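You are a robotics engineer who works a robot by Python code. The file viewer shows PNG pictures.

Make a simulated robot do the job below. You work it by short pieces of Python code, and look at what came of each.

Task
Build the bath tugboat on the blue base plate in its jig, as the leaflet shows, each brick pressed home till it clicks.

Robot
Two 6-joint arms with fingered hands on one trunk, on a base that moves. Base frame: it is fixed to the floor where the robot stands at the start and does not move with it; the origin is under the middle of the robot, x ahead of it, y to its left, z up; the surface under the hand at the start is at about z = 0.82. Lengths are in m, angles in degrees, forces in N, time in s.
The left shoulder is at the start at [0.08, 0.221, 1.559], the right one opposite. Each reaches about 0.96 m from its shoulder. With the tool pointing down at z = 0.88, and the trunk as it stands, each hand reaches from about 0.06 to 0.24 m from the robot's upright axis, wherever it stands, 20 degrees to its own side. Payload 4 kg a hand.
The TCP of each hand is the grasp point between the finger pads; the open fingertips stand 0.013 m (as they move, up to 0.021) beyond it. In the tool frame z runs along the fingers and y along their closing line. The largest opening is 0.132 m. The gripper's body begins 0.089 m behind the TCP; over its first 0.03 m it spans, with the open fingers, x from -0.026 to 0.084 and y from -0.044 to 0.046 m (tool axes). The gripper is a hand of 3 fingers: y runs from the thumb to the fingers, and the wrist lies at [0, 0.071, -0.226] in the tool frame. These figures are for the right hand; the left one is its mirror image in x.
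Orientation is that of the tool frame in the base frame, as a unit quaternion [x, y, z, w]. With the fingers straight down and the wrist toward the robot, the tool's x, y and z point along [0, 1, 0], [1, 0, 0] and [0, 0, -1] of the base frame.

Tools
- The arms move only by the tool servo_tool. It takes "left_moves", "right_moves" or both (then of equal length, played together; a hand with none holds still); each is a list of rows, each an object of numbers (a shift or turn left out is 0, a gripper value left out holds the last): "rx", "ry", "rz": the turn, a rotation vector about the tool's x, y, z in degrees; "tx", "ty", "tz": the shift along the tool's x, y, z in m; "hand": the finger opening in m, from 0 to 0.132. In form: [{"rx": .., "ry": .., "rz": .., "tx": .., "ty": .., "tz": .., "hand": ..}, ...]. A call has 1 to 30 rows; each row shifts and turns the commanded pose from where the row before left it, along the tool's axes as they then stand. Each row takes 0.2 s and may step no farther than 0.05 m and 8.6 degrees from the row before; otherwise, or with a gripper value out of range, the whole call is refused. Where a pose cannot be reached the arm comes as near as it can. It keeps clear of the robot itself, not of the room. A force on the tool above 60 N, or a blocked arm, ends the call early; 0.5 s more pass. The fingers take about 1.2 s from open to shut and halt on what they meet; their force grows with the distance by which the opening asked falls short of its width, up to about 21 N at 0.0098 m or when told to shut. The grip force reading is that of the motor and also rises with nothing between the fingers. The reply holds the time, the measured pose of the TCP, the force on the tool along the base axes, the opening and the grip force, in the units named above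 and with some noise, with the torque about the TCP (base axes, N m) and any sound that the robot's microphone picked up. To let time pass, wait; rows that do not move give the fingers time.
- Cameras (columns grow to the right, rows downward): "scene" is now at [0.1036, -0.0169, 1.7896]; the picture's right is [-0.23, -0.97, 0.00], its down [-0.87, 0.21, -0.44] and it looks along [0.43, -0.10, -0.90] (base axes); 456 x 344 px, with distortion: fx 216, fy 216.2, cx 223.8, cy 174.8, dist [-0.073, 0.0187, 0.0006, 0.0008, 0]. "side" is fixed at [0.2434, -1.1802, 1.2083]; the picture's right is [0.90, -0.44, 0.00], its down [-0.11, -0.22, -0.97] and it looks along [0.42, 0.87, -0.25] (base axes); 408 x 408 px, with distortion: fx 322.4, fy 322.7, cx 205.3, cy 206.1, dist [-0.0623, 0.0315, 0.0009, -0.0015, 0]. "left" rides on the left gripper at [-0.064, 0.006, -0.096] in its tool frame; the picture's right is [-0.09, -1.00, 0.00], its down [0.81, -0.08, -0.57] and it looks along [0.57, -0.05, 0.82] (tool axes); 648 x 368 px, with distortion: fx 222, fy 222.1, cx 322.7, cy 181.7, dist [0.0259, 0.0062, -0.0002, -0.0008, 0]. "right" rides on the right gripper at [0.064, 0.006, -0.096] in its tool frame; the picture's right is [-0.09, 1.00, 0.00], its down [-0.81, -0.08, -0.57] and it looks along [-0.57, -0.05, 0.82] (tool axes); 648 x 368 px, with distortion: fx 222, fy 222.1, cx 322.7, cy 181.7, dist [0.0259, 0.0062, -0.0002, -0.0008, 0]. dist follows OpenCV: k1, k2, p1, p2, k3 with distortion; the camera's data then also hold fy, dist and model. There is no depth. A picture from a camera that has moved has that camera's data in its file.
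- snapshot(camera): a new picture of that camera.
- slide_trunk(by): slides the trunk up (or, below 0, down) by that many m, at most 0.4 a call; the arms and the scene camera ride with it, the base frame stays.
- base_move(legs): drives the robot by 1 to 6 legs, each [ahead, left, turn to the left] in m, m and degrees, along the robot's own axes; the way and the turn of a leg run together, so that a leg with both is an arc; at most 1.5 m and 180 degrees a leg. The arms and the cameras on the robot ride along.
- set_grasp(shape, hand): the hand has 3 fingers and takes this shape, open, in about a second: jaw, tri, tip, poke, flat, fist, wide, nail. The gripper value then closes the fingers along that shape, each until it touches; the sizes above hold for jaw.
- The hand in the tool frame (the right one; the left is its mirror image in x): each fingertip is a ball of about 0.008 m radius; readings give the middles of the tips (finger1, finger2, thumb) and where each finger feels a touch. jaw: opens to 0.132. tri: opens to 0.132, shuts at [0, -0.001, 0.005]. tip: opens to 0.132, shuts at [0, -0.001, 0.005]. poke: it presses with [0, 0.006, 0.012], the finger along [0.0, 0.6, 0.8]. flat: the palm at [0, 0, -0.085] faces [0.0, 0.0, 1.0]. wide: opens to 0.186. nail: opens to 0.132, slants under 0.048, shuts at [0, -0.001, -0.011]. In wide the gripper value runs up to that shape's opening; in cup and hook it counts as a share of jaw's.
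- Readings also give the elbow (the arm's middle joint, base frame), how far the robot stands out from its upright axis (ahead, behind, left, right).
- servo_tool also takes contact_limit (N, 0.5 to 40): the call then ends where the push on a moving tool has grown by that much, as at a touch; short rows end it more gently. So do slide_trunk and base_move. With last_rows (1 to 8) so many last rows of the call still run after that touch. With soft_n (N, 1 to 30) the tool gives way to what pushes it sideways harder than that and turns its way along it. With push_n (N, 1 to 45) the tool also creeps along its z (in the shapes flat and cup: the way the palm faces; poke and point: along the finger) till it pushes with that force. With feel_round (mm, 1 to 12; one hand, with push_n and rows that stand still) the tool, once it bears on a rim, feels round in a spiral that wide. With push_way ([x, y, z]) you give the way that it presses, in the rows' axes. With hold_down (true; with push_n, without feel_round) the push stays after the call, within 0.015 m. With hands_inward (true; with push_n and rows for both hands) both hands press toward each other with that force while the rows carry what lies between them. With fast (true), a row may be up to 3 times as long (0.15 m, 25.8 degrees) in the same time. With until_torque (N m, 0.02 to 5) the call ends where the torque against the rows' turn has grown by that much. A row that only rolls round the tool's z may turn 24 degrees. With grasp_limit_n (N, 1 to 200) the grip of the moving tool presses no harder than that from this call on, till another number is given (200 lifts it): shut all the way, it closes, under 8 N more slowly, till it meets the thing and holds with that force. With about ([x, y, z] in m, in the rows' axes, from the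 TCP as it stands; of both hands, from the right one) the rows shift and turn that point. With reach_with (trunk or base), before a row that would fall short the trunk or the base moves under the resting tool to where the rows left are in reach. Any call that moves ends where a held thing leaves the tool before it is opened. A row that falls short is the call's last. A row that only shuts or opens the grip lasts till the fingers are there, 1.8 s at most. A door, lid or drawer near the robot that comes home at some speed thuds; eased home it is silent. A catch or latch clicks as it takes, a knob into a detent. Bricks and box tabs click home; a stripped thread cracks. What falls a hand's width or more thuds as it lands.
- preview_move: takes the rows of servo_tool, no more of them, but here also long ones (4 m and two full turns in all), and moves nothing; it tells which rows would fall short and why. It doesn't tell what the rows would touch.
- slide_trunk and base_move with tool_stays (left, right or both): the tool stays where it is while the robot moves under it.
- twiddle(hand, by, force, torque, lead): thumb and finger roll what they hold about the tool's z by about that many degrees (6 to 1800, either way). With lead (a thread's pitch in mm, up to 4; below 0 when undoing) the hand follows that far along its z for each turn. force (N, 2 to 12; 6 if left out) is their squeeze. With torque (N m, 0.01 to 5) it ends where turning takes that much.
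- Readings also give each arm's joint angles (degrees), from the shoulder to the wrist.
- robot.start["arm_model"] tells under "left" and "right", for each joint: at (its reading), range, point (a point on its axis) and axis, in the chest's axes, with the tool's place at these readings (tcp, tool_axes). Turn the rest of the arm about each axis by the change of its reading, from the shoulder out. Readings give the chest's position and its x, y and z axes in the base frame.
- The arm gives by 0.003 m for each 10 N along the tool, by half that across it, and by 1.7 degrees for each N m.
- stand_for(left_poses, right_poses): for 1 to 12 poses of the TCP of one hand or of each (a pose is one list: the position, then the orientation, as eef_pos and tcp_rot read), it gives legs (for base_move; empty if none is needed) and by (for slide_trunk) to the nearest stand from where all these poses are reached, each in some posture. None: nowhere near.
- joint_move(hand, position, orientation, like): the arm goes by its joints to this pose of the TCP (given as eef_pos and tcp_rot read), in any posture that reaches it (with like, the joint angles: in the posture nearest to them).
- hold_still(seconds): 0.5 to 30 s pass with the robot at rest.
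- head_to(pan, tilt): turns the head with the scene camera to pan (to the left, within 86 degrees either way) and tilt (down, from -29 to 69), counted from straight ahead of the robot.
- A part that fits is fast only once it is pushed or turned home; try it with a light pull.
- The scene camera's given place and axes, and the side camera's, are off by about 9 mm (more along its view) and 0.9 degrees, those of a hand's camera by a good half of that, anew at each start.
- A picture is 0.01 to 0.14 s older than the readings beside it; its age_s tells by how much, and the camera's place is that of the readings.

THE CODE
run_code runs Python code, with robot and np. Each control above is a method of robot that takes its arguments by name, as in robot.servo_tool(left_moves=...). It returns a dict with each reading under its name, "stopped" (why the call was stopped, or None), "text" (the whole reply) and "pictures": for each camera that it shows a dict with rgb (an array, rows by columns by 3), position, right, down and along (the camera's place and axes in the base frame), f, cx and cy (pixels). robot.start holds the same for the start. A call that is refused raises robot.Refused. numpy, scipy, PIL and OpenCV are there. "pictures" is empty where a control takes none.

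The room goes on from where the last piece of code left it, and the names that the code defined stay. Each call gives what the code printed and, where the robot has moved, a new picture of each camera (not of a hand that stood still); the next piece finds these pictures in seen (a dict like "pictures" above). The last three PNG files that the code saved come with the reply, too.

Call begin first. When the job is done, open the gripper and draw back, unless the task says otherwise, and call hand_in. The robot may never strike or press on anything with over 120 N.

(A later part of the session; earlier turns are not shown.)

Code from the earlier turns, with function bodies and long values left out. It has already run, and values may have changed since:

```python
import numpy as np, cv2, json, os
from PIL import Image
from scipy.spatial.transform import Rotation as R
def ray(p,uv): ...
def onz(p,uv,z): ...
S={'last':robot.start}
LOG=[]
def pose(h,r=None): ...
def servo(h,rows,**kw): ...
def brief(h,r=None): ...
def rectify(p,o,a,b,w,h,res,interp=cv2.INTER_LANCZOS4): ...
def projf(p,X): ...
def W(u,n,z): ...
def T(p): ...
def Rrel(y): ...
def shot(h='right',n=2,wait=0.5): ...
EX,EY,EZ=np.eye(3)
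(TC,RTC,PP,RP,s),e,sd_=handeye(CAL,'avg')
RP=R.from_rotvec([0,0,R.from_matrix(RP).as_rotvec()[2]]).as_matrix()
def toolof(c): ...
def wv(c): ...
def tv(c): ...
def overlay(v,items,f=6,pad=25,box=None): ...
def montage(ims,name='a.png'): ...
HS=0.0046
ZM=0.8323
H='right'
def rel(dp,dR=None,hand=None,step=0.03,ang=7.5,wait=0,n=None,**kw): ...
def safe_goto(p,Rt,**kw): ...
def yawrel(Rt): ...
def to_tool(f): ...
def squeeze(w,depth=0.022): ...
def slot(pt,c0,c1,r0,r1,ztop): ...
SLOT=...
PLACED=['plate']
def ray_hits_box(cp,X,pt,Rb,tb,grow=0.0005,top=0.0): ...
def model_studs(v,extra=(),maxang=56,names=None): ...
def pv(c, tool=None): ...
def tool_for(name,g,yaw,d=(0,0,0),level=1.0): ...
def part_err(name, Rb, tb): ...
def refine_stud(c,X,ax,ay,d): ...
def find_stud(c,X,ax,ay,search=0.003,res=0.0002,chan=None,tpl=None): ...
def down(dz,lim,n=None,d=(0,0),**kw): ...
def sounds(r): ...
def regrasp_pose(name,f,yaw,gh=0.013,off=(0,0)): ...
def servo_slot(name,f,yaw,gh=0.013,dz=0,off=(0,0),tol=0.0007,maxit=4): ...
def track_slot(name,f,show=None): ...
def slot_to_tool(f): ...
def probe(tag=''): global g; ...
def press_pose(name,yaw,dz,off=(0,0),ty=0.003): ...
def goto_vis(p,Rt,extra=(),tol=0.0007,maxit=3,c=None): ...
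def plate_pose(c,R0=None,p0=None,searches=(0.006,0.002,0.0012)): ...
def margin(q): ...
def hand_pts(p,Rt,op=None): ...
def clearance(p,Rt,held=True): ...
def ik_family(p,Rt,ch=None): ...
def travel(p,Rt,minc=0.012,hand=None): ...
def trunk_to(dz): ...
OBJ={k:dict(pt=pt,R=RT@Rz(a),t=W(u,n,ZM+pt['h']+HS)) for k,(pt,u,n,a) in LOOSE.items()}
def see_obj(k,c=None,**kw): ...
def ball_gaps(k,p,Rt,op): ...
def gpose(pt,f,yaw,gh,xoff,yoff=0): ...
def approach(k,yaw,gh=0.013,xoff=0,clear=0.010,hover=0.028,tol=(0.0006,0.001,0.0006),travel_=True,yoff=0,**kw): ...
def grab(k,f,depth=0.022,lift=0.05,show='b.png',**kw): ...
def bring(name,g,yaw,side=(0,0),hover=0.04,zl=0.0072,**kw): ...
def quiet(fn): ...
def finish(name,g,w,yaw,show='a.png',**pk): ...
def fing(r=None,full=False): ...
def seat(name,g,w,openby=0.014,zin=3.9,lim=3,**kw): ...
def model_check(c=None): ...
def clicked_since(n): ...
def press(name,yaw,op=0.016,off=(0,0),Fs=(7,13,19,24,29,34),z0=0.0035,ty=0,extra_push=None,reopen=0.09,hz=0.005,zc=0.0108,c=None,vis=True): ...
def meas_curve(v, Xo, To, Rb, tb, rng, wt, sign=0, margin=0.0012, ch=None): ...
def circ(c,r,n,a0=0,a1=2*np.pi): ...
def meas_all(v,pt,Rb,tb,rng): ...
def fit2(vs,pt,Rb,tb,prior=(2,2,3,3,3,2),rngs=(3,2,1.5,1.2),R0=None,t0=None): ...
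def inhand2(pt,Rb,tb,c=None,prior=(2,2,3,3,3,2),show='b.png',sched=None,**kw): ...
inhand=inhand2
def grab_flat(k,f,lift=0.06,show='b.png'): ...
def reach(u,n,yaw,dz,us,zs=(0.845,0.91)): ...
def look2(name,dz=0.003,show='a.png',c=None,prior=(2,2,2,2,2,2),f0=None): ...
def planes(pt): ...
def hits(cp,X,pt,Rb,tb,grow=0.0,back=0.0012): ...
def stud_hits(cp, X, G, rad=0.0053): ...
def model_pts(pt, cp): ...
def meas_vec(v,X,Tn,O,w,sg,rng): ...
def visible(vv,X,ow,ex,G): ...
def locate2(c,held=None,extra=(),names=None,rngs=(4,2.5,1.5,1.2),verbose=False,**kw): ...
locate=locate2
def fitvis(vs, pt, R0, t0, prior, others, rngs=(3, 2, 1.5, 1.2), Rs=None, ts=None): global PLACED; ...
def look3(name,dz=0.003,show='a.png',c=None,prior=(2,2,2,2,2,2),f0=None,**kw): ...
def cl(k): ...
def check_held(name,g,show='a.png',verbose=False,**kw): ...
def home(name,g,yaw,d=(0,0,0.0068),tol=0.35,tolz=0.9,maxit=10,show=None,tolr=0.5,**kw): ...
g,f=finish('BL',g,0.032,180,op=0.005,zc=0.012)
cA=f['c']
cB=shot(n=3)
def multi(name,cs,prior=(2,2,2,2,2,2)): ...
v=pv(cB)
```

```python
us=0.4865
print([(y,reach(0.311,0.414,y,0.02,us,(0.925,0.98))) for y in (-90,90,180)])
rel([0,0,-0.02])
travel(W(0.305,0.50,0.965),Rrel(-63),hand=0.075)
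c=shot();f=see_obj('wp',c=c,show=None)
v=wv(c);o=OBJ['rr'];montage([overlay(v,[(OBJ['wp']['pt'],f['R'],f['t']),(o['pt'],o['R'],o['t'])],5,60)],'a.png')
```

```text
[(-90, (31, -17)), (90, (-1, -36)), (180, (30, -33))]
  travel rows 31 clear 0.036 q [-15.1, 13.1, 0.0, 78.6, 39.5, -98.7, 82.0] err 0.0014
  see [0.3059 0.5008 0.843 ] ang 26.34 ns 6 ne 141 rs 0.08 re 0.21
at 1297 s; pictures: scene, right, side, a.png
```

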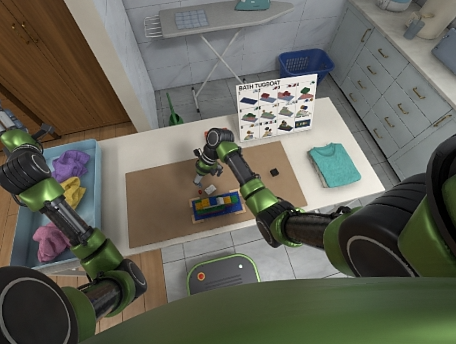

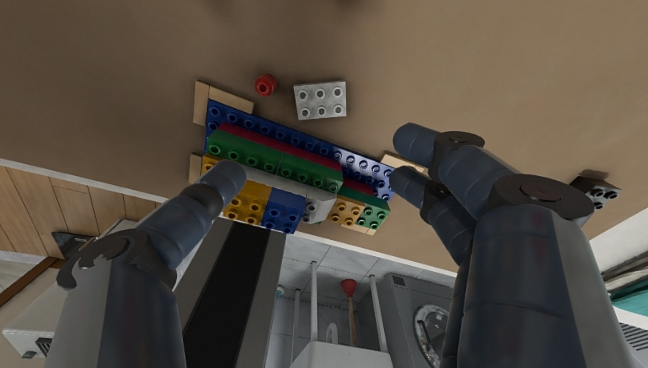

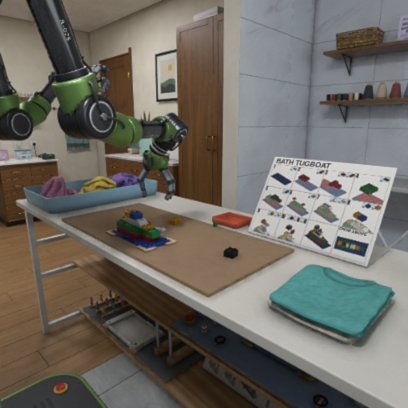

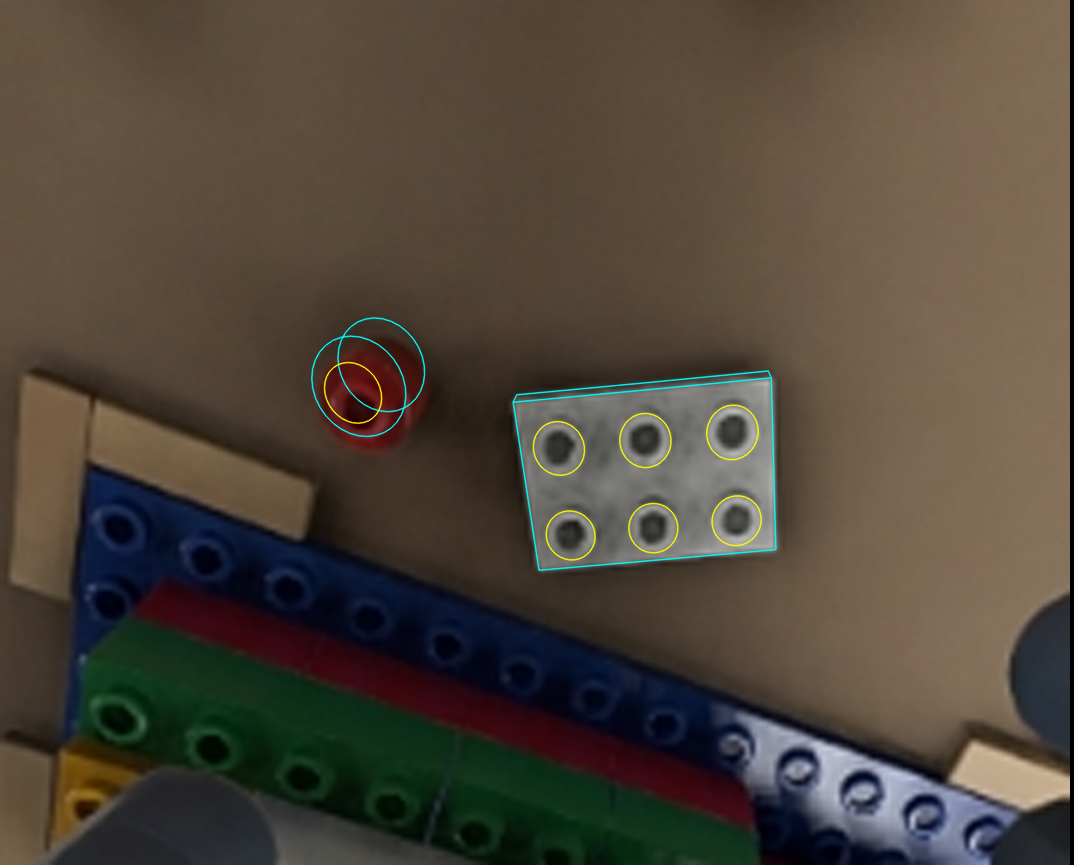

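```python
o=OBJ['rr'];v=wv(c)
t0=onz(v,(266,83),0.8561)[0];fr=fit2([v],o['pt'],o['R'],t0,prior=(0.01,0.01,0.01,3,3,0.01));print('rr',T(fr['t']),fr['ne'],fr['inl']);o['t']=fr['t']
def onx(c,uv,x):
    v=tv(c);d=np.ravel(ray(v,uv));return (v['position']+d*(x-v['position'][0])/d[0])
print(c['open'],c['tips'])
for nm,uv,x in [('th tip',(232,178),0),('th j1',(203,205),0),('th knuckle',(110,262),0),('th low',(125,360),0),('f1 tip',(410,140),0.012),('f1 j1',(458,150),0.012),('f1 kn',(540,205),0.012)]: print(nm,(onx(c,uv,x)*1000).round(1))
print('closed',g['c']['open'])
for nm,uv,x in [('th tip',(275,174),0),('th j1',(245,198),0),('th knuckle',(150,252),0),('th low',(148,360),0),('f1 tip',(360,147),0.012),('f1 j1',(408,153),0.012),('f1 kn',(487,200),0.012)]: print(nm,(onx(g['c'],uv,x)*1000).round(1))
montage([overlay(v,[(o['pt'],fr['R'],fr['t'])],8,20)],'a.png')
```

```text
rr [0.2557 0.5003 0.8561] 47 0.6382978723404256
0.0758 [[0.0119, 0.0455, 0.0067], [-0.0129, 0.0455, 0.0039], [0.001, -0.046, 0.0053]]
th tip [  0.  -43.5   3.7]
th j1 [  0.  -49.4 -16.7]
th knuckle [  0.  -68.7 -43.5]
th low [  0.  -42.1 -71.4]
f1 tip [12.  45.4  4.3]
f1 j1 [12.  60.3 -9.1]
f1 kn [ 12.   64.8 -43.9]
closed 0.0304
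th tip [  0.  -21.2   4.1]
th j1 [  0.  -31.5 -14.1]
th knuckle [  0.  -57.2 -40.7]
th low [  0.  -36.6 -71.7]
f1 tip [12.  22.   1.9]
f1 j1 [12.  40.7 -7.8]
f1 kn [ 12.   53.2 -40.4]
at 1297 s; pictures: a.png
```

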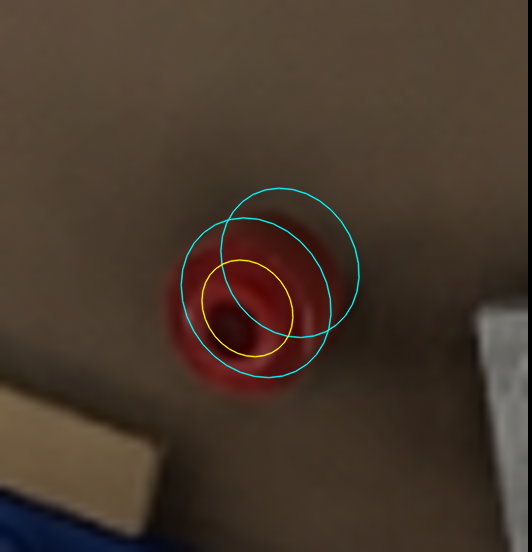

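```python
v=wv(c);uv0=projf(v,fr['t'])[0]+np.array([-9,20])/8
fr=fit2([v],o['pt'],o['R'],onz(v,uv0,0.8561)[0],prior=(0.01,0.01,0.01,3,3,0.01),rngs=(1.5,1.2,1.2));print('rr',T(fr['t']),fr['ne'],fr['inl']);o['t']=fr['t']
montage([overlay(v,[(o['pt'],fr['R'],fr['t'])],8,20)],'c.png')
rel([0,0,0.055],hand=0.062,contact_limit=4)
f=approach('wp',-63,gh=0.012,clear=0.008,tol=(.0006,.0008,.0007),travel_=False)
montage([overlay(wv(f['c']),[(OBJ['wp']['pt'],f['R'],f['t'])],5,50)],'a.png');fing()
```

```text
rr [0.2545 0.4976 0.8561] 75 0.9466666666666667
  see [0.3062 0.5012 0.8435] ang 26.29 ns 6 ne 121 rs 0.05 re 0.11
  yaw -63.7 w 0.048 gaps {'rr': np.float64(3.5)}
  see [0.3057 0.5018 0.8428] ang 26.34 ns 6 ne 126 rs 0.08 re 0.16
  err mm [-0.89  0.3  28.  ] deg [-0.42  0.16 -0.16]
  see [0.3062 0.501  0.8426] ang 26.23 ns 6 ne 121 rs 0.11 re 0.2
  err mm [-0.29 -0.49  1.24] deg [ 0.4   0.17 -0.21]
  see [0.3059 0.5016 0.8435] ang 26.26 ns 6 ne 121 rs 0.09 re 0.26
  err mm [-0.38  0.35 -0.54] deg [ 0.01 -0.17  0.35]
   open 0.0564 gf 0.0 y [ 36.2  36.5 -36.5] z [4.7 5.3 2.6] F [0.55, 0.06, 0.43]
at 1305 s; pictures: scene, right, side, c.png, a.png
```

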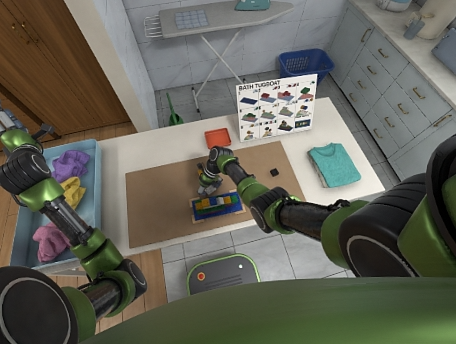

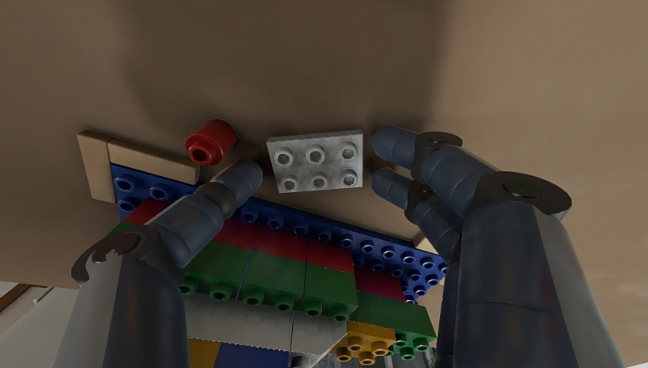

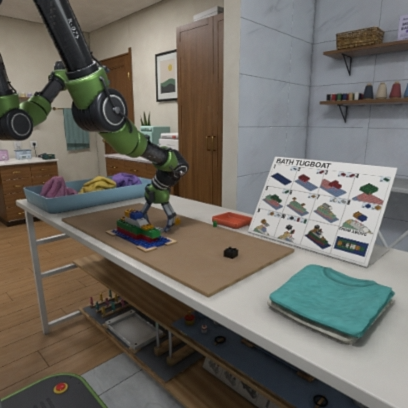

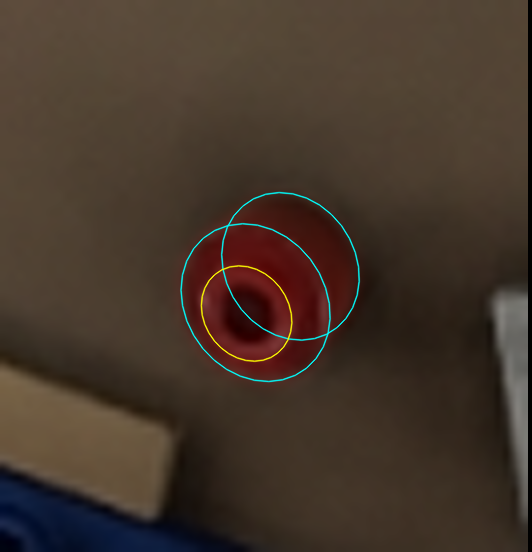

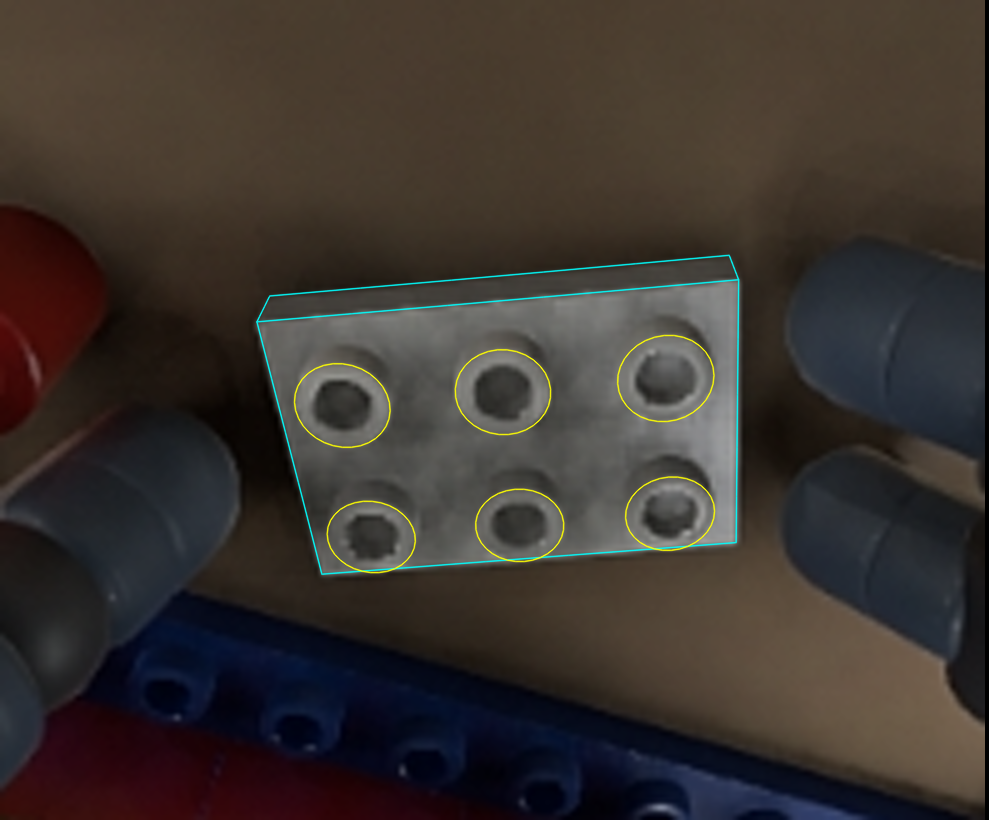

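```python
def grab_flat(k,f,lift=0.06,show='b.png',w=0.032):
    pt=OBJ[k]['pt'];Rb,tb=to_tool(f);g=dict(R=Rb,t=tb)
    servo(H,[{'hand':w+o} for o in (0.002,-0.002,-0.006,-0.010,-0.014,-0.020)]+[{},{}]);fing()
    for i in range(7):
        r=rel([0,0,-0.0017],n=2,wait=1);fing()
        g=inhand(pt,g['R'],g['t']+[0,0,0.001*(r['right_grip_force']<10)],show=None);p,Rt=toolof(g['c']);hb=(p+Rt@g['t'])[2]-HS-pt['h']-ZM;print('   over mat',round(hb*1000,1))
        if r['stopped'] or hb>0.002: break
    if r['stopped'] or hb<0.002 or r['right_grip_force']<8: montage([overlay(tv(g['c']),[(pt,g['R'],g['t'])],7,35)],show);raise Exception('not held')
    rel([0,0,-lift],step=0.01);g=inhand(pt,g['R'],g['t'],show=show);fing();OBJ.pop(k);return g
g=grab_flat('wp',f,w=0.048)
```

```text
open 0.0356 gf 5.1 y [ 25.8  26.  -23. ] z [4.8 5.  3.4] F [0.04, -0.21, 1.67] touch
   open 0.0336 gf 12.6 y [ 23.7  23.9 -23. ] z [5.1 4.6 3.4] F [-0.3, 0.0, 3.4] touch
  inhand mm [-0.72 -0.39  8.09] rpy [ 0.21 -1.06 90.1 ] ne 170 re 0.15 inl 0.92 sd [0.59 0.36 0.29 0.13 0.05 0.25]
   over mat 0.1
   open 0.0332 gf 10.5 y [ 23.7  23.9 -23. ] z [5.1 4.6 3.4] F [1.1, -0.9, -1.1] touch
  inhand mm [-0.55 -0.56  8.05] rpy [ 1.08 -0.9  90.23] ne 165 re 0.14 inl 0.98 sd [0.58 0.36 0.28 0.13 0.05 0.25]
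   over mat 0.6
   open 0.0282 gf 2.7 y [ 20.9  20.8 -20. ] z [3.5 4.4 3.8] F [0.4, 0.1, 3.2] touch
  inhand mm [-0.3  -1.47 11.12] rpy [ 0.9  -1.15 91.36] ne 157 re 0.14 inl 0.96 sd [0.61 0.39 0.29 0.13 0.06 0.25]
   over mat -0.3
STOP stopped in row 3 (right hand): the held thing left the tool; the commanded pose is now the measured one
   open 0.0287 gf 0.1 y [ 22.   21.9 -23. ] z [5.2 6.5 4.4] F [-0.4, 0.9, 0.8] 
  inhand mm [-0.12 -1.54 12.2 ] rpy [ 0.95 -1.36 91.48] ne 169 re 0.14 inl 0.97 sd [0.63 0.38 0.29 0.13 0.06 0.26]
   over mat -0.4
Traceback (most recent call last):
  File "code127", line 10, in <module>
    g=grab_flat('wp',f,w=0.048)
  File "code127", line 8, in grab_flat
    if r['stopped'] or hb<0.002 or r['right_grip_force']<8: montage([overlay(tv(g['c']),[(pt,g['R'],g['t'])],7,35)],show);raise Exception('not held')
                                                                                                                          ^^^^^^^^^^^^^^^^^^^^^^^^^^^
Exception: not held
at 1314 s; pictures: scene, right, side, b.png
```

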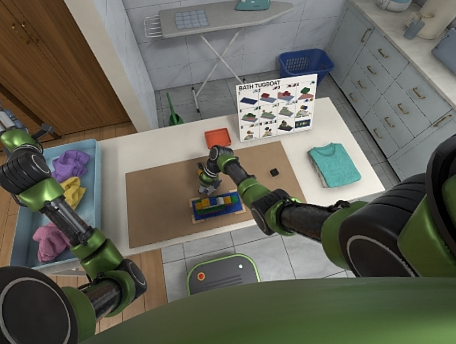

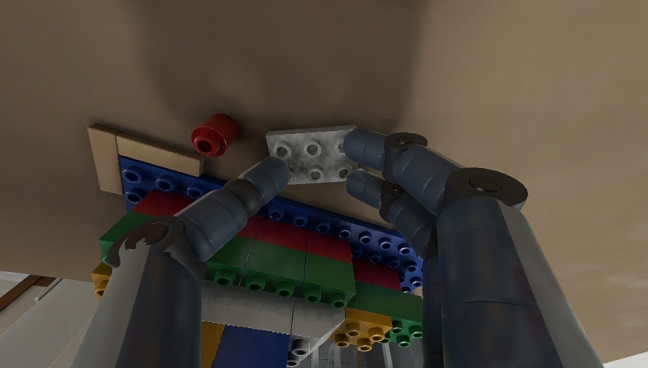

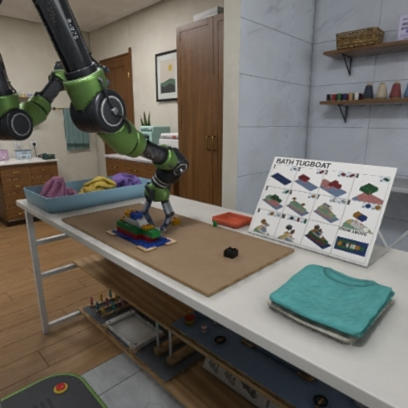

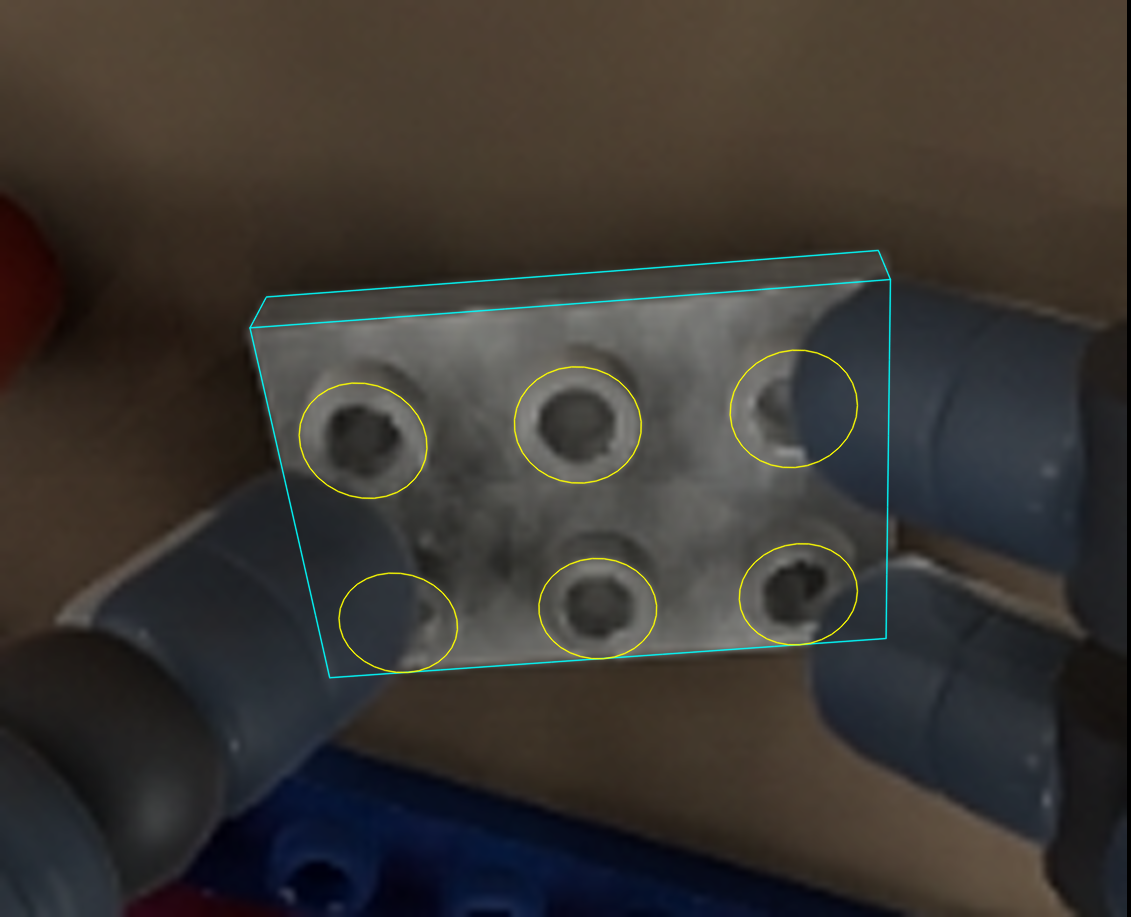

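```python
servo(H,[{'hand':0.056},{},{}]);fing()
for i,r in enumerate(LOG):
    if 'right_eef_pos' in r and 800<r['time']<1010 and r['right_eef_pos'][2]<0.8535:
        t=np.array(r['right_fingertips'])*1000
        print(i,r['time'],'z',round((r['right_eef_pos'][2]-ZM)*1000,1),'op',r['right_opening'],'gf',r['right_grip_force'],t[:,1].round(1),t[:,2].round(1),'Fz',r.get('right_mean force',r['right_force'])[2],str(r['stopped'])[:30])
for r in LOG[-14:]:
        t=np.array(r['right_fingertips'])*1000
        print(r['time'],'z',round((r['right_eef_pos'][2]-ZM)*1000,1),'op',r['right_opening'],'gf',r['right_grip_force'],t[:,1].round(1),t[:,2].round(1),'Fz',r.get('right_mean force',r['right_force'])[2],r.get('right_touch'))
```

```text
open 0.0556 gf 0.1 y [ 34.3  35.3 -36.8] z [5.6 5.4 4.1] F [0.13, 0.0, 0.23] 
678 830.3 z 16.4 op 0.0429 gf 0.0 [ 29.   28.8 -30.3] [4.4 4.5 4.4] Fz -0.5 None
679 830.8 z 16.2 op 0.0429 gf 0.1 [ 29.   28.8 -30.3] [4.4 4.5 4.4] Fz 0.27 None
680 831.3 z 16.7 op 0.0429 gf 0.1 [ 29.   28.8 -30.3] [4.4 4.5 4.4] Fz 0.4 None
681 831.9 z 16.9 op 0.0429 gf 0.0 [ 29.   28.8 -30.3] [4.4 4.5 4.4] Fz 0.05 None
682 834.0 z 16.9 op 0.0314 gf 20.9 [ 22.2  21.8 -21.1] [4.8 4.5 2.3] Fz -0.08 None
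728 884.6 z 14.8 op 0.0407 gf 0.0 [ 28.4  29.  -30. ] [5.1 4.4 4.3] Fz 2.3 None
729 885.1 z 14.4 op 0.0425 gf 0.0 [ 28.4  29.  -30. ] [5.1 4.4 4.3] Fz 2.48 None
730 885.9 z 13.1 op 0.0425 gf 2.1 [ 28.4  27.8 -28.8] [5.1 4.9 3.5] Fz 2.9 None
731 886.4 z 13.0 op 0.0408 gf 0.7 [ 28.1  26.4 -28.8] [5.1 6.  3.5] Fz 3.21 None
732 887.0 z 13.5 op 0.0417 gf 0.6 [ 27.8  26.1 -29.2] [5.3 4.7 3.4] Fz 5.8 None
733 887.5 z 13.5 op 0.0416 gf 0.2 [ 27.8  26.1 -29.2] [5.3 4.7 3.4] Fz 5.49 None
734 888.3 z 13.6 op 0.042 gf 0.0 [ 27.8  27.1 -29.2] [5.3 5.  3.4] Fz 8.4 None
735 888.9 z 14.2 op 0.0426 gf 0.1 [ 29.2  27.1 -29.2] [4.7 5.  3.4] Fz 8.33 None
736 889.5 z 14.3 op 0.0429 gf 0.1 [ 29.2  29.2 -29.2] [4.7 4.6 3.4] Fz 9.2 None
737 890.0 z 14.6 op 0.0421 gf 0.0 [ 27.3  27.6 -29.2] [4.9 5.5 3.4] Fz 9.41 None
738 890.7 z 14.5 op 0.0425 gf 0.0 [ 27.3  30.1 -29.2] [4.9 4.6 3.4] Fz 12.3 None
739 891.2 z 14.3 op 0.0429 gf 0.0 [ 27.3  30.1 -29.2] [4.9 4.6 3.4] Fz 12.35 None
740 892.7 z 14.2 op 0.0346 gf 0.1 [ 24.3  24.4 -22.7] [3.9 3.  2.9] Fz 12.54 None
741 893.2 z 14.4 op 0.0341 gf 0.9 [ 23.9  25.4 -22.7] [4.7 4.1 2.9] Fz 13.14 None
742 894.1 z 14.6 op 0.0316 gf 4.8 [ 23.1  25.4 -21.7] [5.5 4.1 2.5] Fz 13.11 None
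743 894.6 z 14.5 op 0.031 gf 3.9 [ 23.1  23.3 -21.7] [5.5 5.1 2.5] Fz 12.78 None
744 895.4 z 14.5 op 0.03 gf 5.0 [ 23.1  23.3 -20.6] [5.5 5.1 2.6] Fz 13.56 None
745 896.0 z 14.5 op 0.0302 gf 5.0 [ 23.1  23.3 -20.6] [5.5 5.1 2.6] Fz 13.7 None
746 896.8 z 14.5 op 0.0302 gf 5.0 [ 23.1  23.3 -20.6] [5.5 5.1 2.6] Fz 13.22 None
747 897.3 z 14.5 op 0.0302 gf 4.9 [ 23.1  23.3 -20.6] [5.5 5.1 2.6] Fz 12.9 None
748 898.0 z 14.5 op 0.0302 gf 5.5 [ 23.1  23.3 -20.6] [5.5 5.1 2.6] Fz 13.14 None
749 898.5 z 14.5 op 0.0302 gf 4.5 [ 23.1  23.3 -20.6] [5.5 5.1 2.6] Fz 12.75 None
750 899.3 z 14.5 op 0.0302 gf 5.5 [ 23.1  23.3 -20.6] [5.5 5.1 2.6] Fz 13.21 None
751 899.8 z 14.5 op 0.0302 gf 5.3 [ 23.1  23.3 -20.6] [5.5 5.1 2.6] Fz 12.75 None
752 900.5 z 14.5 op 0.0301 gf 4.8 [ 22.3  23.3 -20.6] [4.8 5.1 2.6] Fz 9.7 None
753 901.0 z 14.5 op 0.0298 gf 4.9 [ 22.3  23.3 -20.6] [4.8 5.1 2.6] Fz 8.66 None
754 901.7 z 14.6 op 0.0294 gf 5.1 [ 22.3  21.4 -20.6] [4.8 5.  2.6] Fz 4.5 None
755 902.2 z 14.6 op 0.0293 gf 5.1 [ 22.3  21.4 -20.6] [4.8 5.  2.6] Fz 4.69 None
756 902.9 z 13.3 op 0.0292 gf 5.0 [ 21.5  21.4 -20.6] [5.8 5.  2.6] Fz 2.1 None
757 903.4 z 13.6 op 0.029 gf 5.2 [ 21.5  21.5 -20.6] [5.8 4.5 2.6] Fz 1.52 None
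758 904.3 z 16.0 op 0.028 gf 5.2 [ 20.9  20.9 -19.5] [4.8 2.9 3.2] Fz 1.5 None
759 904.8 z 16.5 op 0.0259 gf 4.9 [ 20.   20.7 -19.1] [5.  3.7 3.1] Fz 1.77 None
760 906.0 z 16.8 op 0.022 gf 4.5 [ 17.4  17.2 -15.5] [3.8 4.7 2. ] Fz 2.9 None
761 906.5 z 17.3 op 0.0197 gf 7.3 [ 16.2  16.6 -15.7] [5.4 5.4 2.8] Fz 3.29 None
762 907.8 z 19.1 op 0.0193 gf 15.5 [ 16.2  15.5 -15.7] [5.4 5.  2.8] Fz -0.2 None
763 908.3 z 19.0 op 0.0192 gf 15.9 [ 16.2  15.5 -15.7] [5.4 5.  2.8] Fz 0.11 None
764 908.9 z 21.1 op 0.0192 gf 15.4 [ 16.2  15.5 -15.7] [5.4 5.  2.8] Fz 0.3 None
809 957.0 z 16.0 op 0.0424 gf 0.1 [ 29.   28.6 -30.4] [5.2 4.8 4. ] Fz 0.2 None
810 957.5 z 15.9 op 0.0424 gf 0.1 [ 29.   28.6 -30.4] [5.2 4.8 4. ] Fz -0.27 None
811 960.1 z 18.9 op 0.0208 gf 4.8 [ 16.8  17.2 -15.8] [4.1 3.6 2.6] Fz 1.14 None
812 961.3 z 18.8 op 0.0197 gf 11.7 [ 16.4  16.  -15.8] [3.2 5.6 2.6] Fz 0.5 None
813 961.8 z 19.0 op 0.0192 gf 15.6 [ 16.2  16.  -15.8] [5.2 5.6 2.6] Fz 1.48 None
814 962.6 z 19.9 op 0.0192 gf 15.1 [ 16.2  16.  -15.8] [5.2 5.6 2.6] Fz -0.2 None
815 963.1 z 19.9 op 0.0192 gf 15.6 [ 16.2  16.  -15.8] [5.2 5.6 2.6] Fz 0.08 None
1303.6 z 17.1 op 0.0564 gf 0.0 [ 36.2  36.5 -36.5] [4.7 5.3 2.6] Fz -1.4 None
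1304.2 z 17.0 op 0.0564 gf 0.1 [ 36.2  36.5 -36.5] [4.7 5.3 2.6] Fz 0.11 None
1305.0 z 16.2 op 0.0564 gf 0.0 [ 36.2  36.5 -36.5] [4.7 5.3 2.6] Fz -0.4 None
1305.5 z 16.3 op 0.0564 gf 0.0 [ 36.2  36.5 -36.5] [4.7 5.3 2.6] Fz 0.43 None
1307.7 z 16.5 op 0.0356 gf 5.1 [ 25.8  26.  -23. ] [4.8 5.  3.4] Fz 1.67 [[0.011, 0.0228, 0.0111], [-0.0107, 0.022, 0.009], [-0.0001, -0.0232, 0.0107]]
1308.9 z 18.5 op 0.0336 gf 12.6 [ 23.7  23.9 -23. ] [5.1 4.6 3.4] Fz 3.4 [[0.0106, 0.0228, 0.0129], [-0.0125, 0.0224, 0.0101], [0.0014, -0.0238, 0.0133]]
1309.4 z 18.5 op 0.0332 gf 10.9 [ 23.7  23.9 -23. ] [5.1 4.6 3.4] Fz 2.74 [[0.0113, 0.0229, 0.0133], [-0.0111, 0.0224, 0.0104], [0.0012, -0.0241, 0.0132]]
1310.2 z 18.4 op 0.0332 gf 10.5 [ 23.7  23.9 -23. ] [5.1 4.6 3.4] Fz -1.1 [[0.0127, 0.0236, 0.0135], [-0.0109, 0.0224, 0.0121], [0.0036, -0.0251, 0.013]]
1310.7 z 18.8 op 0.0329 gf 10.4 [ 23.7  23.9 -22.2] [5.1 4.6 2.4] Fz 0.37 [[0.011, 0.0217, 0.0132], [-0.0123, 0.0208, 0.012], [-0.0038, -0.0241, 0.0136]]
1311.9 z 21.5 op 0.0282 gf 2.7 [ 20.9  20.8 -20. ] [3.5 4.4 3.8] Fz 3.2 [[0.0092, 0.0174, 0.0114], [-0.0095, 0.0183, 0.0112], [-0.0013, -0.0216, 0.0133]]
1312.4 z 21.4 op 0.027 gf 3.0 [ 22.   20.5 -20. ] [5.2 4.8 3.8] Fz 2.79 [[0.0101, 0.0177, 0.0112], [-0.0102, 0.0187, 0.0112], [0.0017, -0.0203, 0.0134]]
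1313.7 z 22.4 op 0.0287 gf 0.1 [ 22.   21.9 -23. ] [5.2 6.5 4.4] Fz 0.8 None
1314.2 z 22.4 op 0.0287 gf 0.0 [ 22.   21.9 -23. ] [5.2 6.5 4.4] Fz 0.23 None
1315.3 z 22.3 op 0.0556 gf 0.1 [ 34.3  35.3 -36.8] [5.6 5.4 4.1] Fz 0.23 None
at 1315 s; pictures: scene, right, side
```

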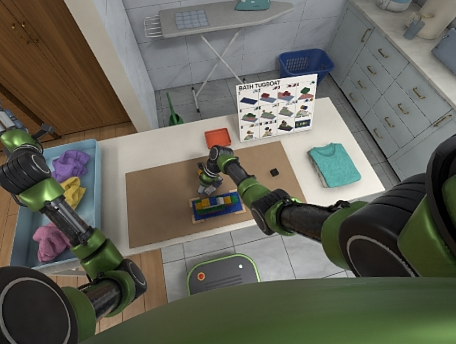

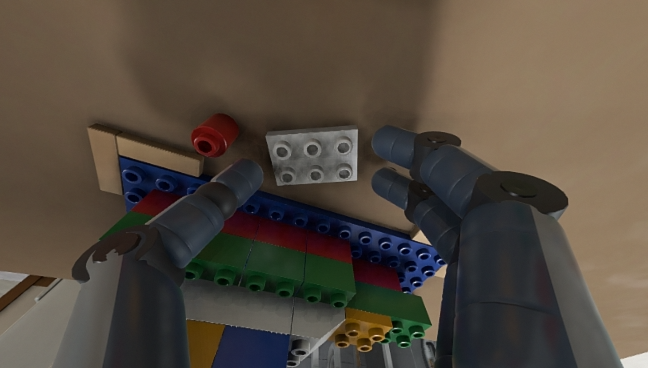

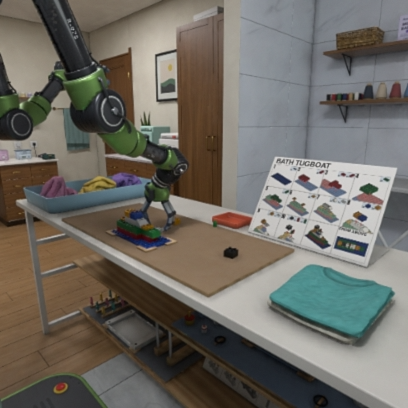

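```python
def refine_at(k,yaw,gh,xoff=0,yoff=0,tol=(0.0006,0.0008,0.0006),maxit=6,seefn=None):
    pt=OBJ[k]['pt'];seefn=seefn or (lambda:see_obj(k,show=None,rad=0.004,angs=(0,)))
    f=seefn()
    for it in range(maxit+1):
        p,Rt=gpose(pt,f,yaw,gh,xoff,yoff);p0,R0=toolof(f['c']);d=R0.T@(p-p0);dr=np.degrees(R.from_matrix(R0.T@Rt).as_rotvec())
        print('  err mm',(d*1000).round(2),'deg',dr.round(2),'F',S['last']['right_mean force'])
        if ((np.abs(d)<tol).all() and np.abs(dr).max()<0.6) or it==maxit: break
        r=rel(d*np.where(np.abs(d)<0.0012,0.65,0.95),R0.T@Rt if np.abs(dr).max()>0.45 else None,contact_limit=4)
        if r['stopped']: brief(H)
        f=seefn()
    return f
f=refine_at('wp',-63,0.0108)
pt=OBJ['wp']['pt'];Rb,tb=to_tool(f);print(tb*1000,(pose(H)[0][2]-ZM)*1000)
servo(H,[{'hand':o} for o in (0.050,0.045,0.040,0.034,0.028,0.023)]+[{},{}]);fing(full=True)
g=inhand(pt,Rb,tb);fing(full=True)
```

```text
see [0.3055 0.5006 0.8431] ang 25.44 ns 6 ne 124 rs 0.12 re 0.2
  err mm [-0.06 -1.46  7.38] deg [-0.03 -0.1   1.11] F [0.29, 0.29, 0.38]
  see [0.3051 0.4998 0.8431] ang 25.44 ns 6 ne 121 rs 0.1 re 0.23
  err mm [ 0.34  0.65 -0.26] deg [ 0.   -0.04  0.2 ] F [-0.07, 0.53, -0.53]
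[0.3365 0.6459 4.2408] 14.499999999999957
   open 0.0412 gf 4.9 y [ 27.5  27.9 -27.4] z [5.2 5.1 3.7] F [0.29, -0.2, 1.17] touch [[0.0109, 0.0243, 0.0087], [-0.0114, 0.0239, 0.0105], [-0.0003, -0.0226, 0.0097]]
  inhand mm [-0.13  0.28  5.77] rpy [ 0.11 -0.95 90.13] ne 207 re 0.15 inl 0.96 sd [0.44 0.33 0.22 0.11 0.04 0.19]
   open 0.0412 gf 5.2 y [ 27.5  27.9 -27.4] z [5.2 5.1 3.7] F [0.45, -0.92, 3.19] touch [[0.0118, 0.0225, 0.0104], [-0.0127, 0.0235, 0.0107], [-0.0002, -0.0233, 0.01]]
at 1320 s; pictures: scene, right, side, b.png
```

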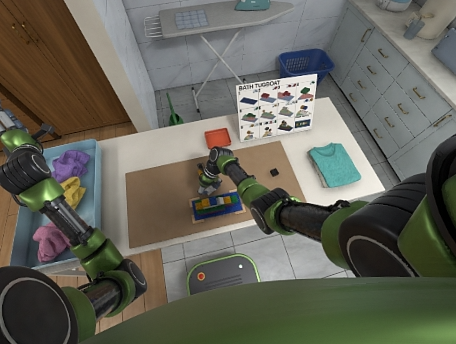

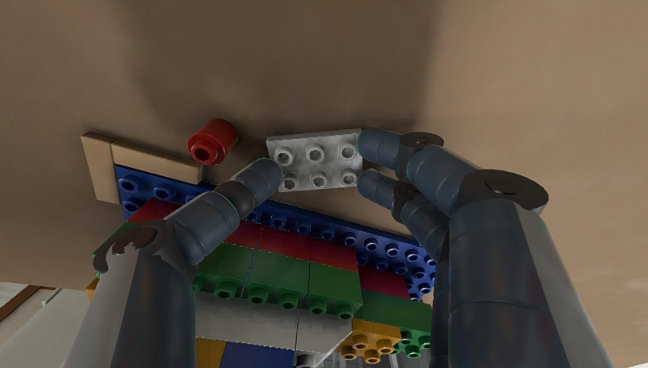

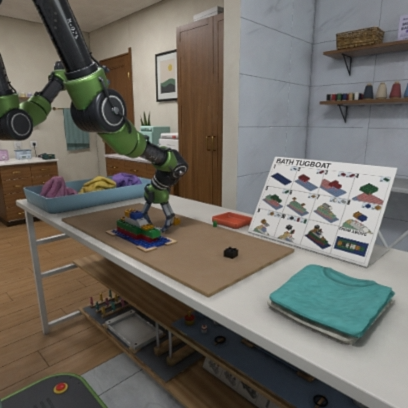

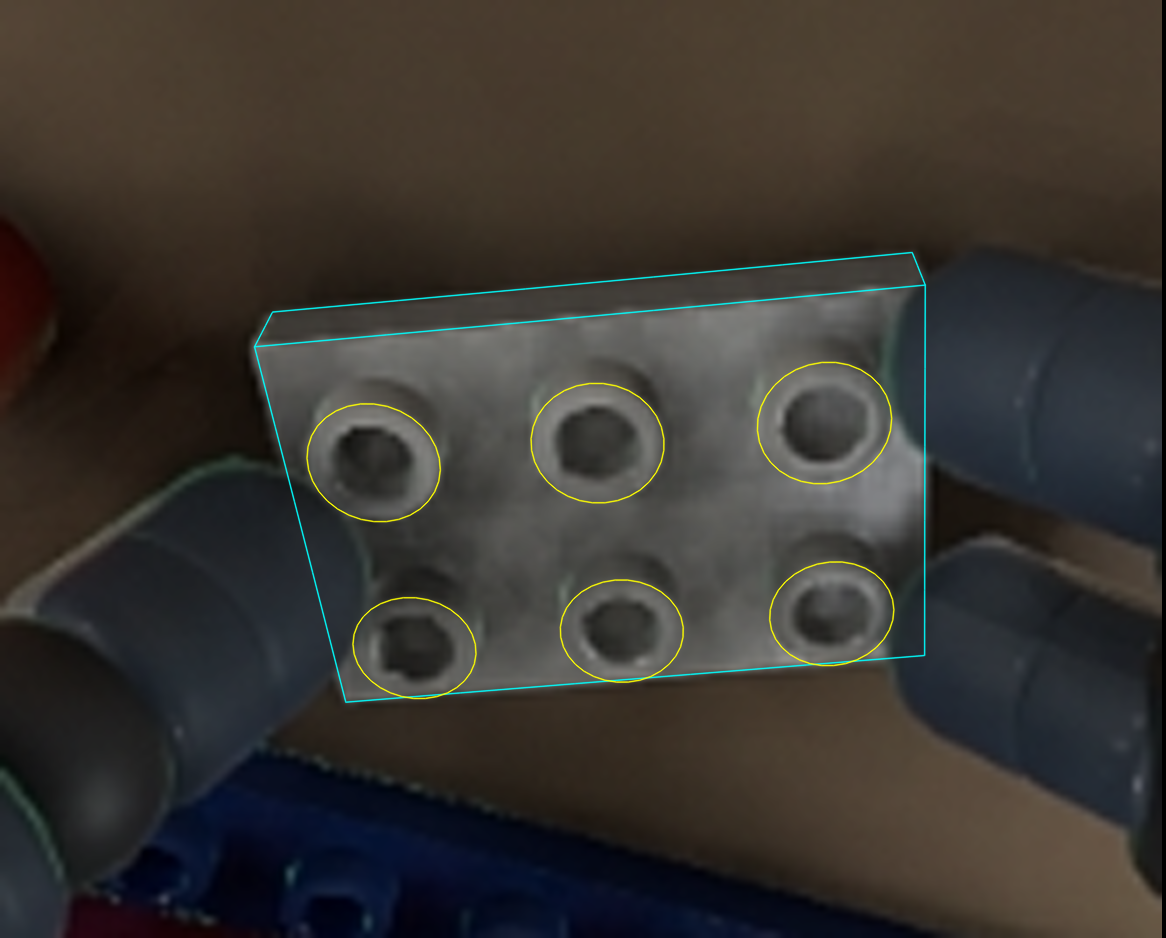

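```python
for i in range(6):
    r=rel([0,0,-0.0011],n=2,wait=3);fing(full=True)
    g=inhand(pt,g['R'],g['t']+[0,0,0.0007*(r['right_grip_force']<10)],show=None);p,Rt=toolof(g['c']);hb=(p+Rt@g['t'])[2]-HS-pt['h']-ZM;print('   over mat',round(hb*1000,1),'gf',S['last']['right_grip_force'])
    if r['stopped'] or hb>0.002: break
montage([overlay(tv(g['c']),[(pt,g['R'],g['t'])],7,35)],'b.png')
```

```text
open 0.0334 gf 7.8 y [ 24.7  25.1 -23.4] z [5.4 5.2 3.5] F [0.57, -0.85, 4.46] touch [[0.0114, 0.0223, 0.0121], [-0.0111, 0.0221, 0.0115], [0.0031, -0.0221, 0.0127]]
  inhand mm [-0.07 -0.32  8.21] rpy [ 0.62 -1.28 90.24] ne 175 re 0.18 inl 0.97 sd [0.6  0.36 0.29 0.13 0.05 0.25]
   over mat -0.7 gf 12.1
   open 0.0328 gf 20.8 y [ 24.   24.3 -23.4] z [4.6 5.  3.5] F [0.57, -1.85, 3.78] touch [[0.0112, 0.0229, 0.0129], [-0.0106, 0.0232, 0.0124], [0.0033, -0.0239, 0.0132]]
  inhand mm [-0.15  0.07  8.25] rpy [ 1.18 -1.29 90.33] ne 170 re 0.14 inl 0.98 sd [0.6  0.36 0.28 0.13 0.05 0.24]
   over mat -0.6 gf 20.3
   open 0.0322 gf 20.1 y [ 24.   24.3 -22.2] z [4.6 5.  2.9] F [0.34, 0.13, 0.36] touch [[0.0115, 0.0224, 0.014], [-0.0107, 0.0235, 0.0139], [0.0029, -0.0232, 0.0125]]
  inhand mm [-0.14  0.06  8.31] rpy [ 1.82 -1.34 90.56] ne 174 re 0.16 inl 0.97 sd [0.6  0.36 0.29 0.13 0.05 0.24]
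   over mat -0.5 gf 19.6
   open 0.0322 gf 19.6 y [ 24.   24.3 -22. ] z [4.6 5.  2.6] F [-0.03, -0.44, 0.08] touch [[0.0105, 0.0245, 0.0131], [-0.0105, 0.0231, 0.0131], [0.004, -0.0242, 0.013]]
  inhand mm [-0.12  0.08  8.28] rpy [ 1.86 -1.27 90.58] ne 171 re 0.14 inl 0.96 sd [0.6  0.36 0.29 0.13 0.05 0.24]
   over mat 0.7 gf 19.8
   open 0.0322 gf 20.6 y [ 24.   24.3 -22. ] z [4.6 5.  2.6] F [-0.22, -0.02, 0.09] touch [[0.0106, 0.0238, 0.0141], [-0.0112, 0.0232, 0.0128], [0.0043, -0.0246, 0.0125]]
  inhand mm [-0.12  0.09  8.28] rpy [ 1.91 -1.28 90.61] ne 171 re 0.16 inl 0.96 sd [0.6  0.36 0.29 0.13 0.05 0.24]
   over mat 1.8 gf 20.0
   open 0.0322 gf 20.2 y [ 24.   24.3 -22. ] z [4.6 5.  2.6] F [-0.24, -0.13, -0.15] touch [[0.0111, 0.0239, 0.0142], [-0.0114, 0.0231, 0.0134], [0.004, -0.0237, 0.0131]]
  inhand mm [-0.12  0.08  8.28] rpy [ 1.91 -1.27 90.61] ne 173 re 0.14 inl 0.95 sd [0.6  0.36 0.29 0.13 0.05 0.24]
   over mat 4.1 gf 19.5
at 1331 s; pictures: scene, right, side, b.png
```

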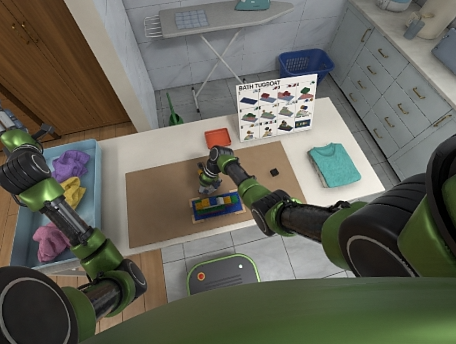

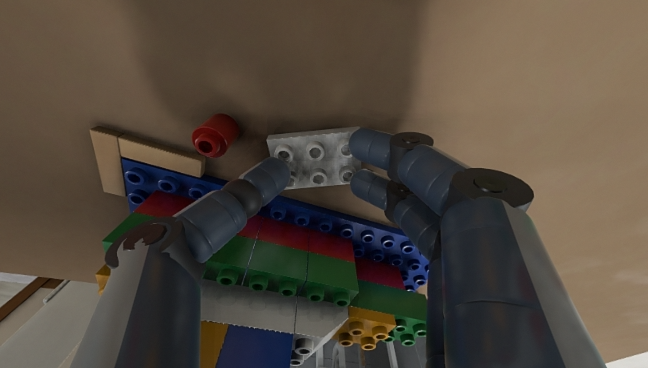

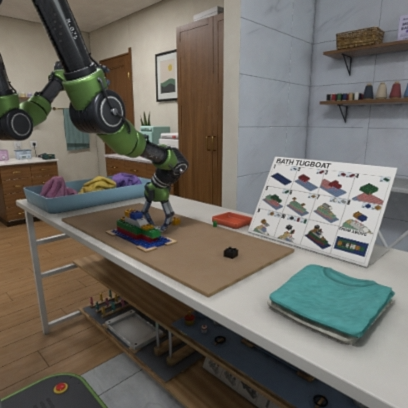

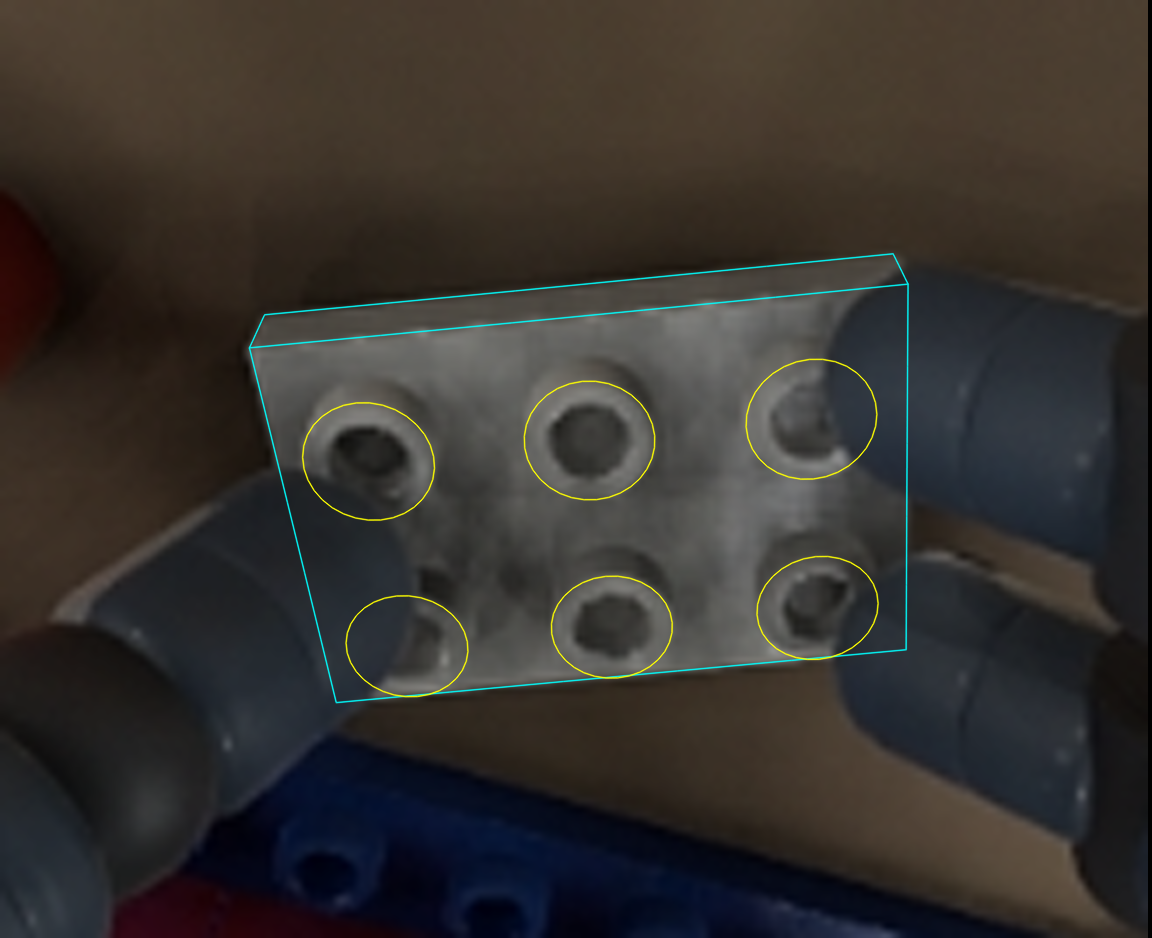

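```python
rel([0,0,-0.02],step=0.007);g=inhand(pt,g['R'],g['t'],show=None);fing()
rel([0,0,-0.095],step=0.012);g=inhand(pt,g['R'],g['t'],show=None);fing();OBJ.pop('wp')
p,Rt=tool_for('WP',g,-90,(0,0,0.03));print(T(p),yawrel(Rt));safe_goto(p,Rt,step=0.012,ang=4)
g=check_held('WP',g,verbose=True);fing()
```

```text
inhand mm [-0.13  0.08  8.31] rpy [ 1.82 -1.22 90.55] ne 170 re 0.17 inl 0.91 sd [0.59 0.36 0.29 0.13 0.05 0.24]
   open 0.0322 gf 19.8 y [ 24.   24.3 -22. ] z [4.6 5.  2.6] F [0.3, -0.18, 0.44] touch
  inhand mm [-0.17  0.12  8.44] rpy [ 1.73 -0.99 90.57] ne 173 re 0.17 inl 0.9 sd [0.61 0.37 0.29 0.13 0.05 0.24]
   open 0.0322 gf 20.1 y [ 24.   24.3 -22. ] z [4.6 5.  2.6] F [0.0, 0.01, 0.04] touch
[0.3108 0.4144 0.9647] -90.07036967521151
  locate2 n 2013 of 2145 med 0.23 inl 0.87 shift mm [ 0.54 -1.13 -0.35] rot [-0.01 -0.02 -0.12]
   WP off slot mm [-0.31 -0.64 32.17] deg [ 0.15  0.29 -0.2 ] | hand [-0.2  0.1  8.5] [ 1.9 -0.6 90.8] ne 172 inl 0.95 F [-0.13, 0.49, 0.19]
   open 0.0321 gf 20.6 y [ 24.   24.3 -22. ] z [4.6 5.  2.6] F [-0.13, 0.49, 0.19] touch
at 1337 s; pictures: scene, right, side, a.png
```

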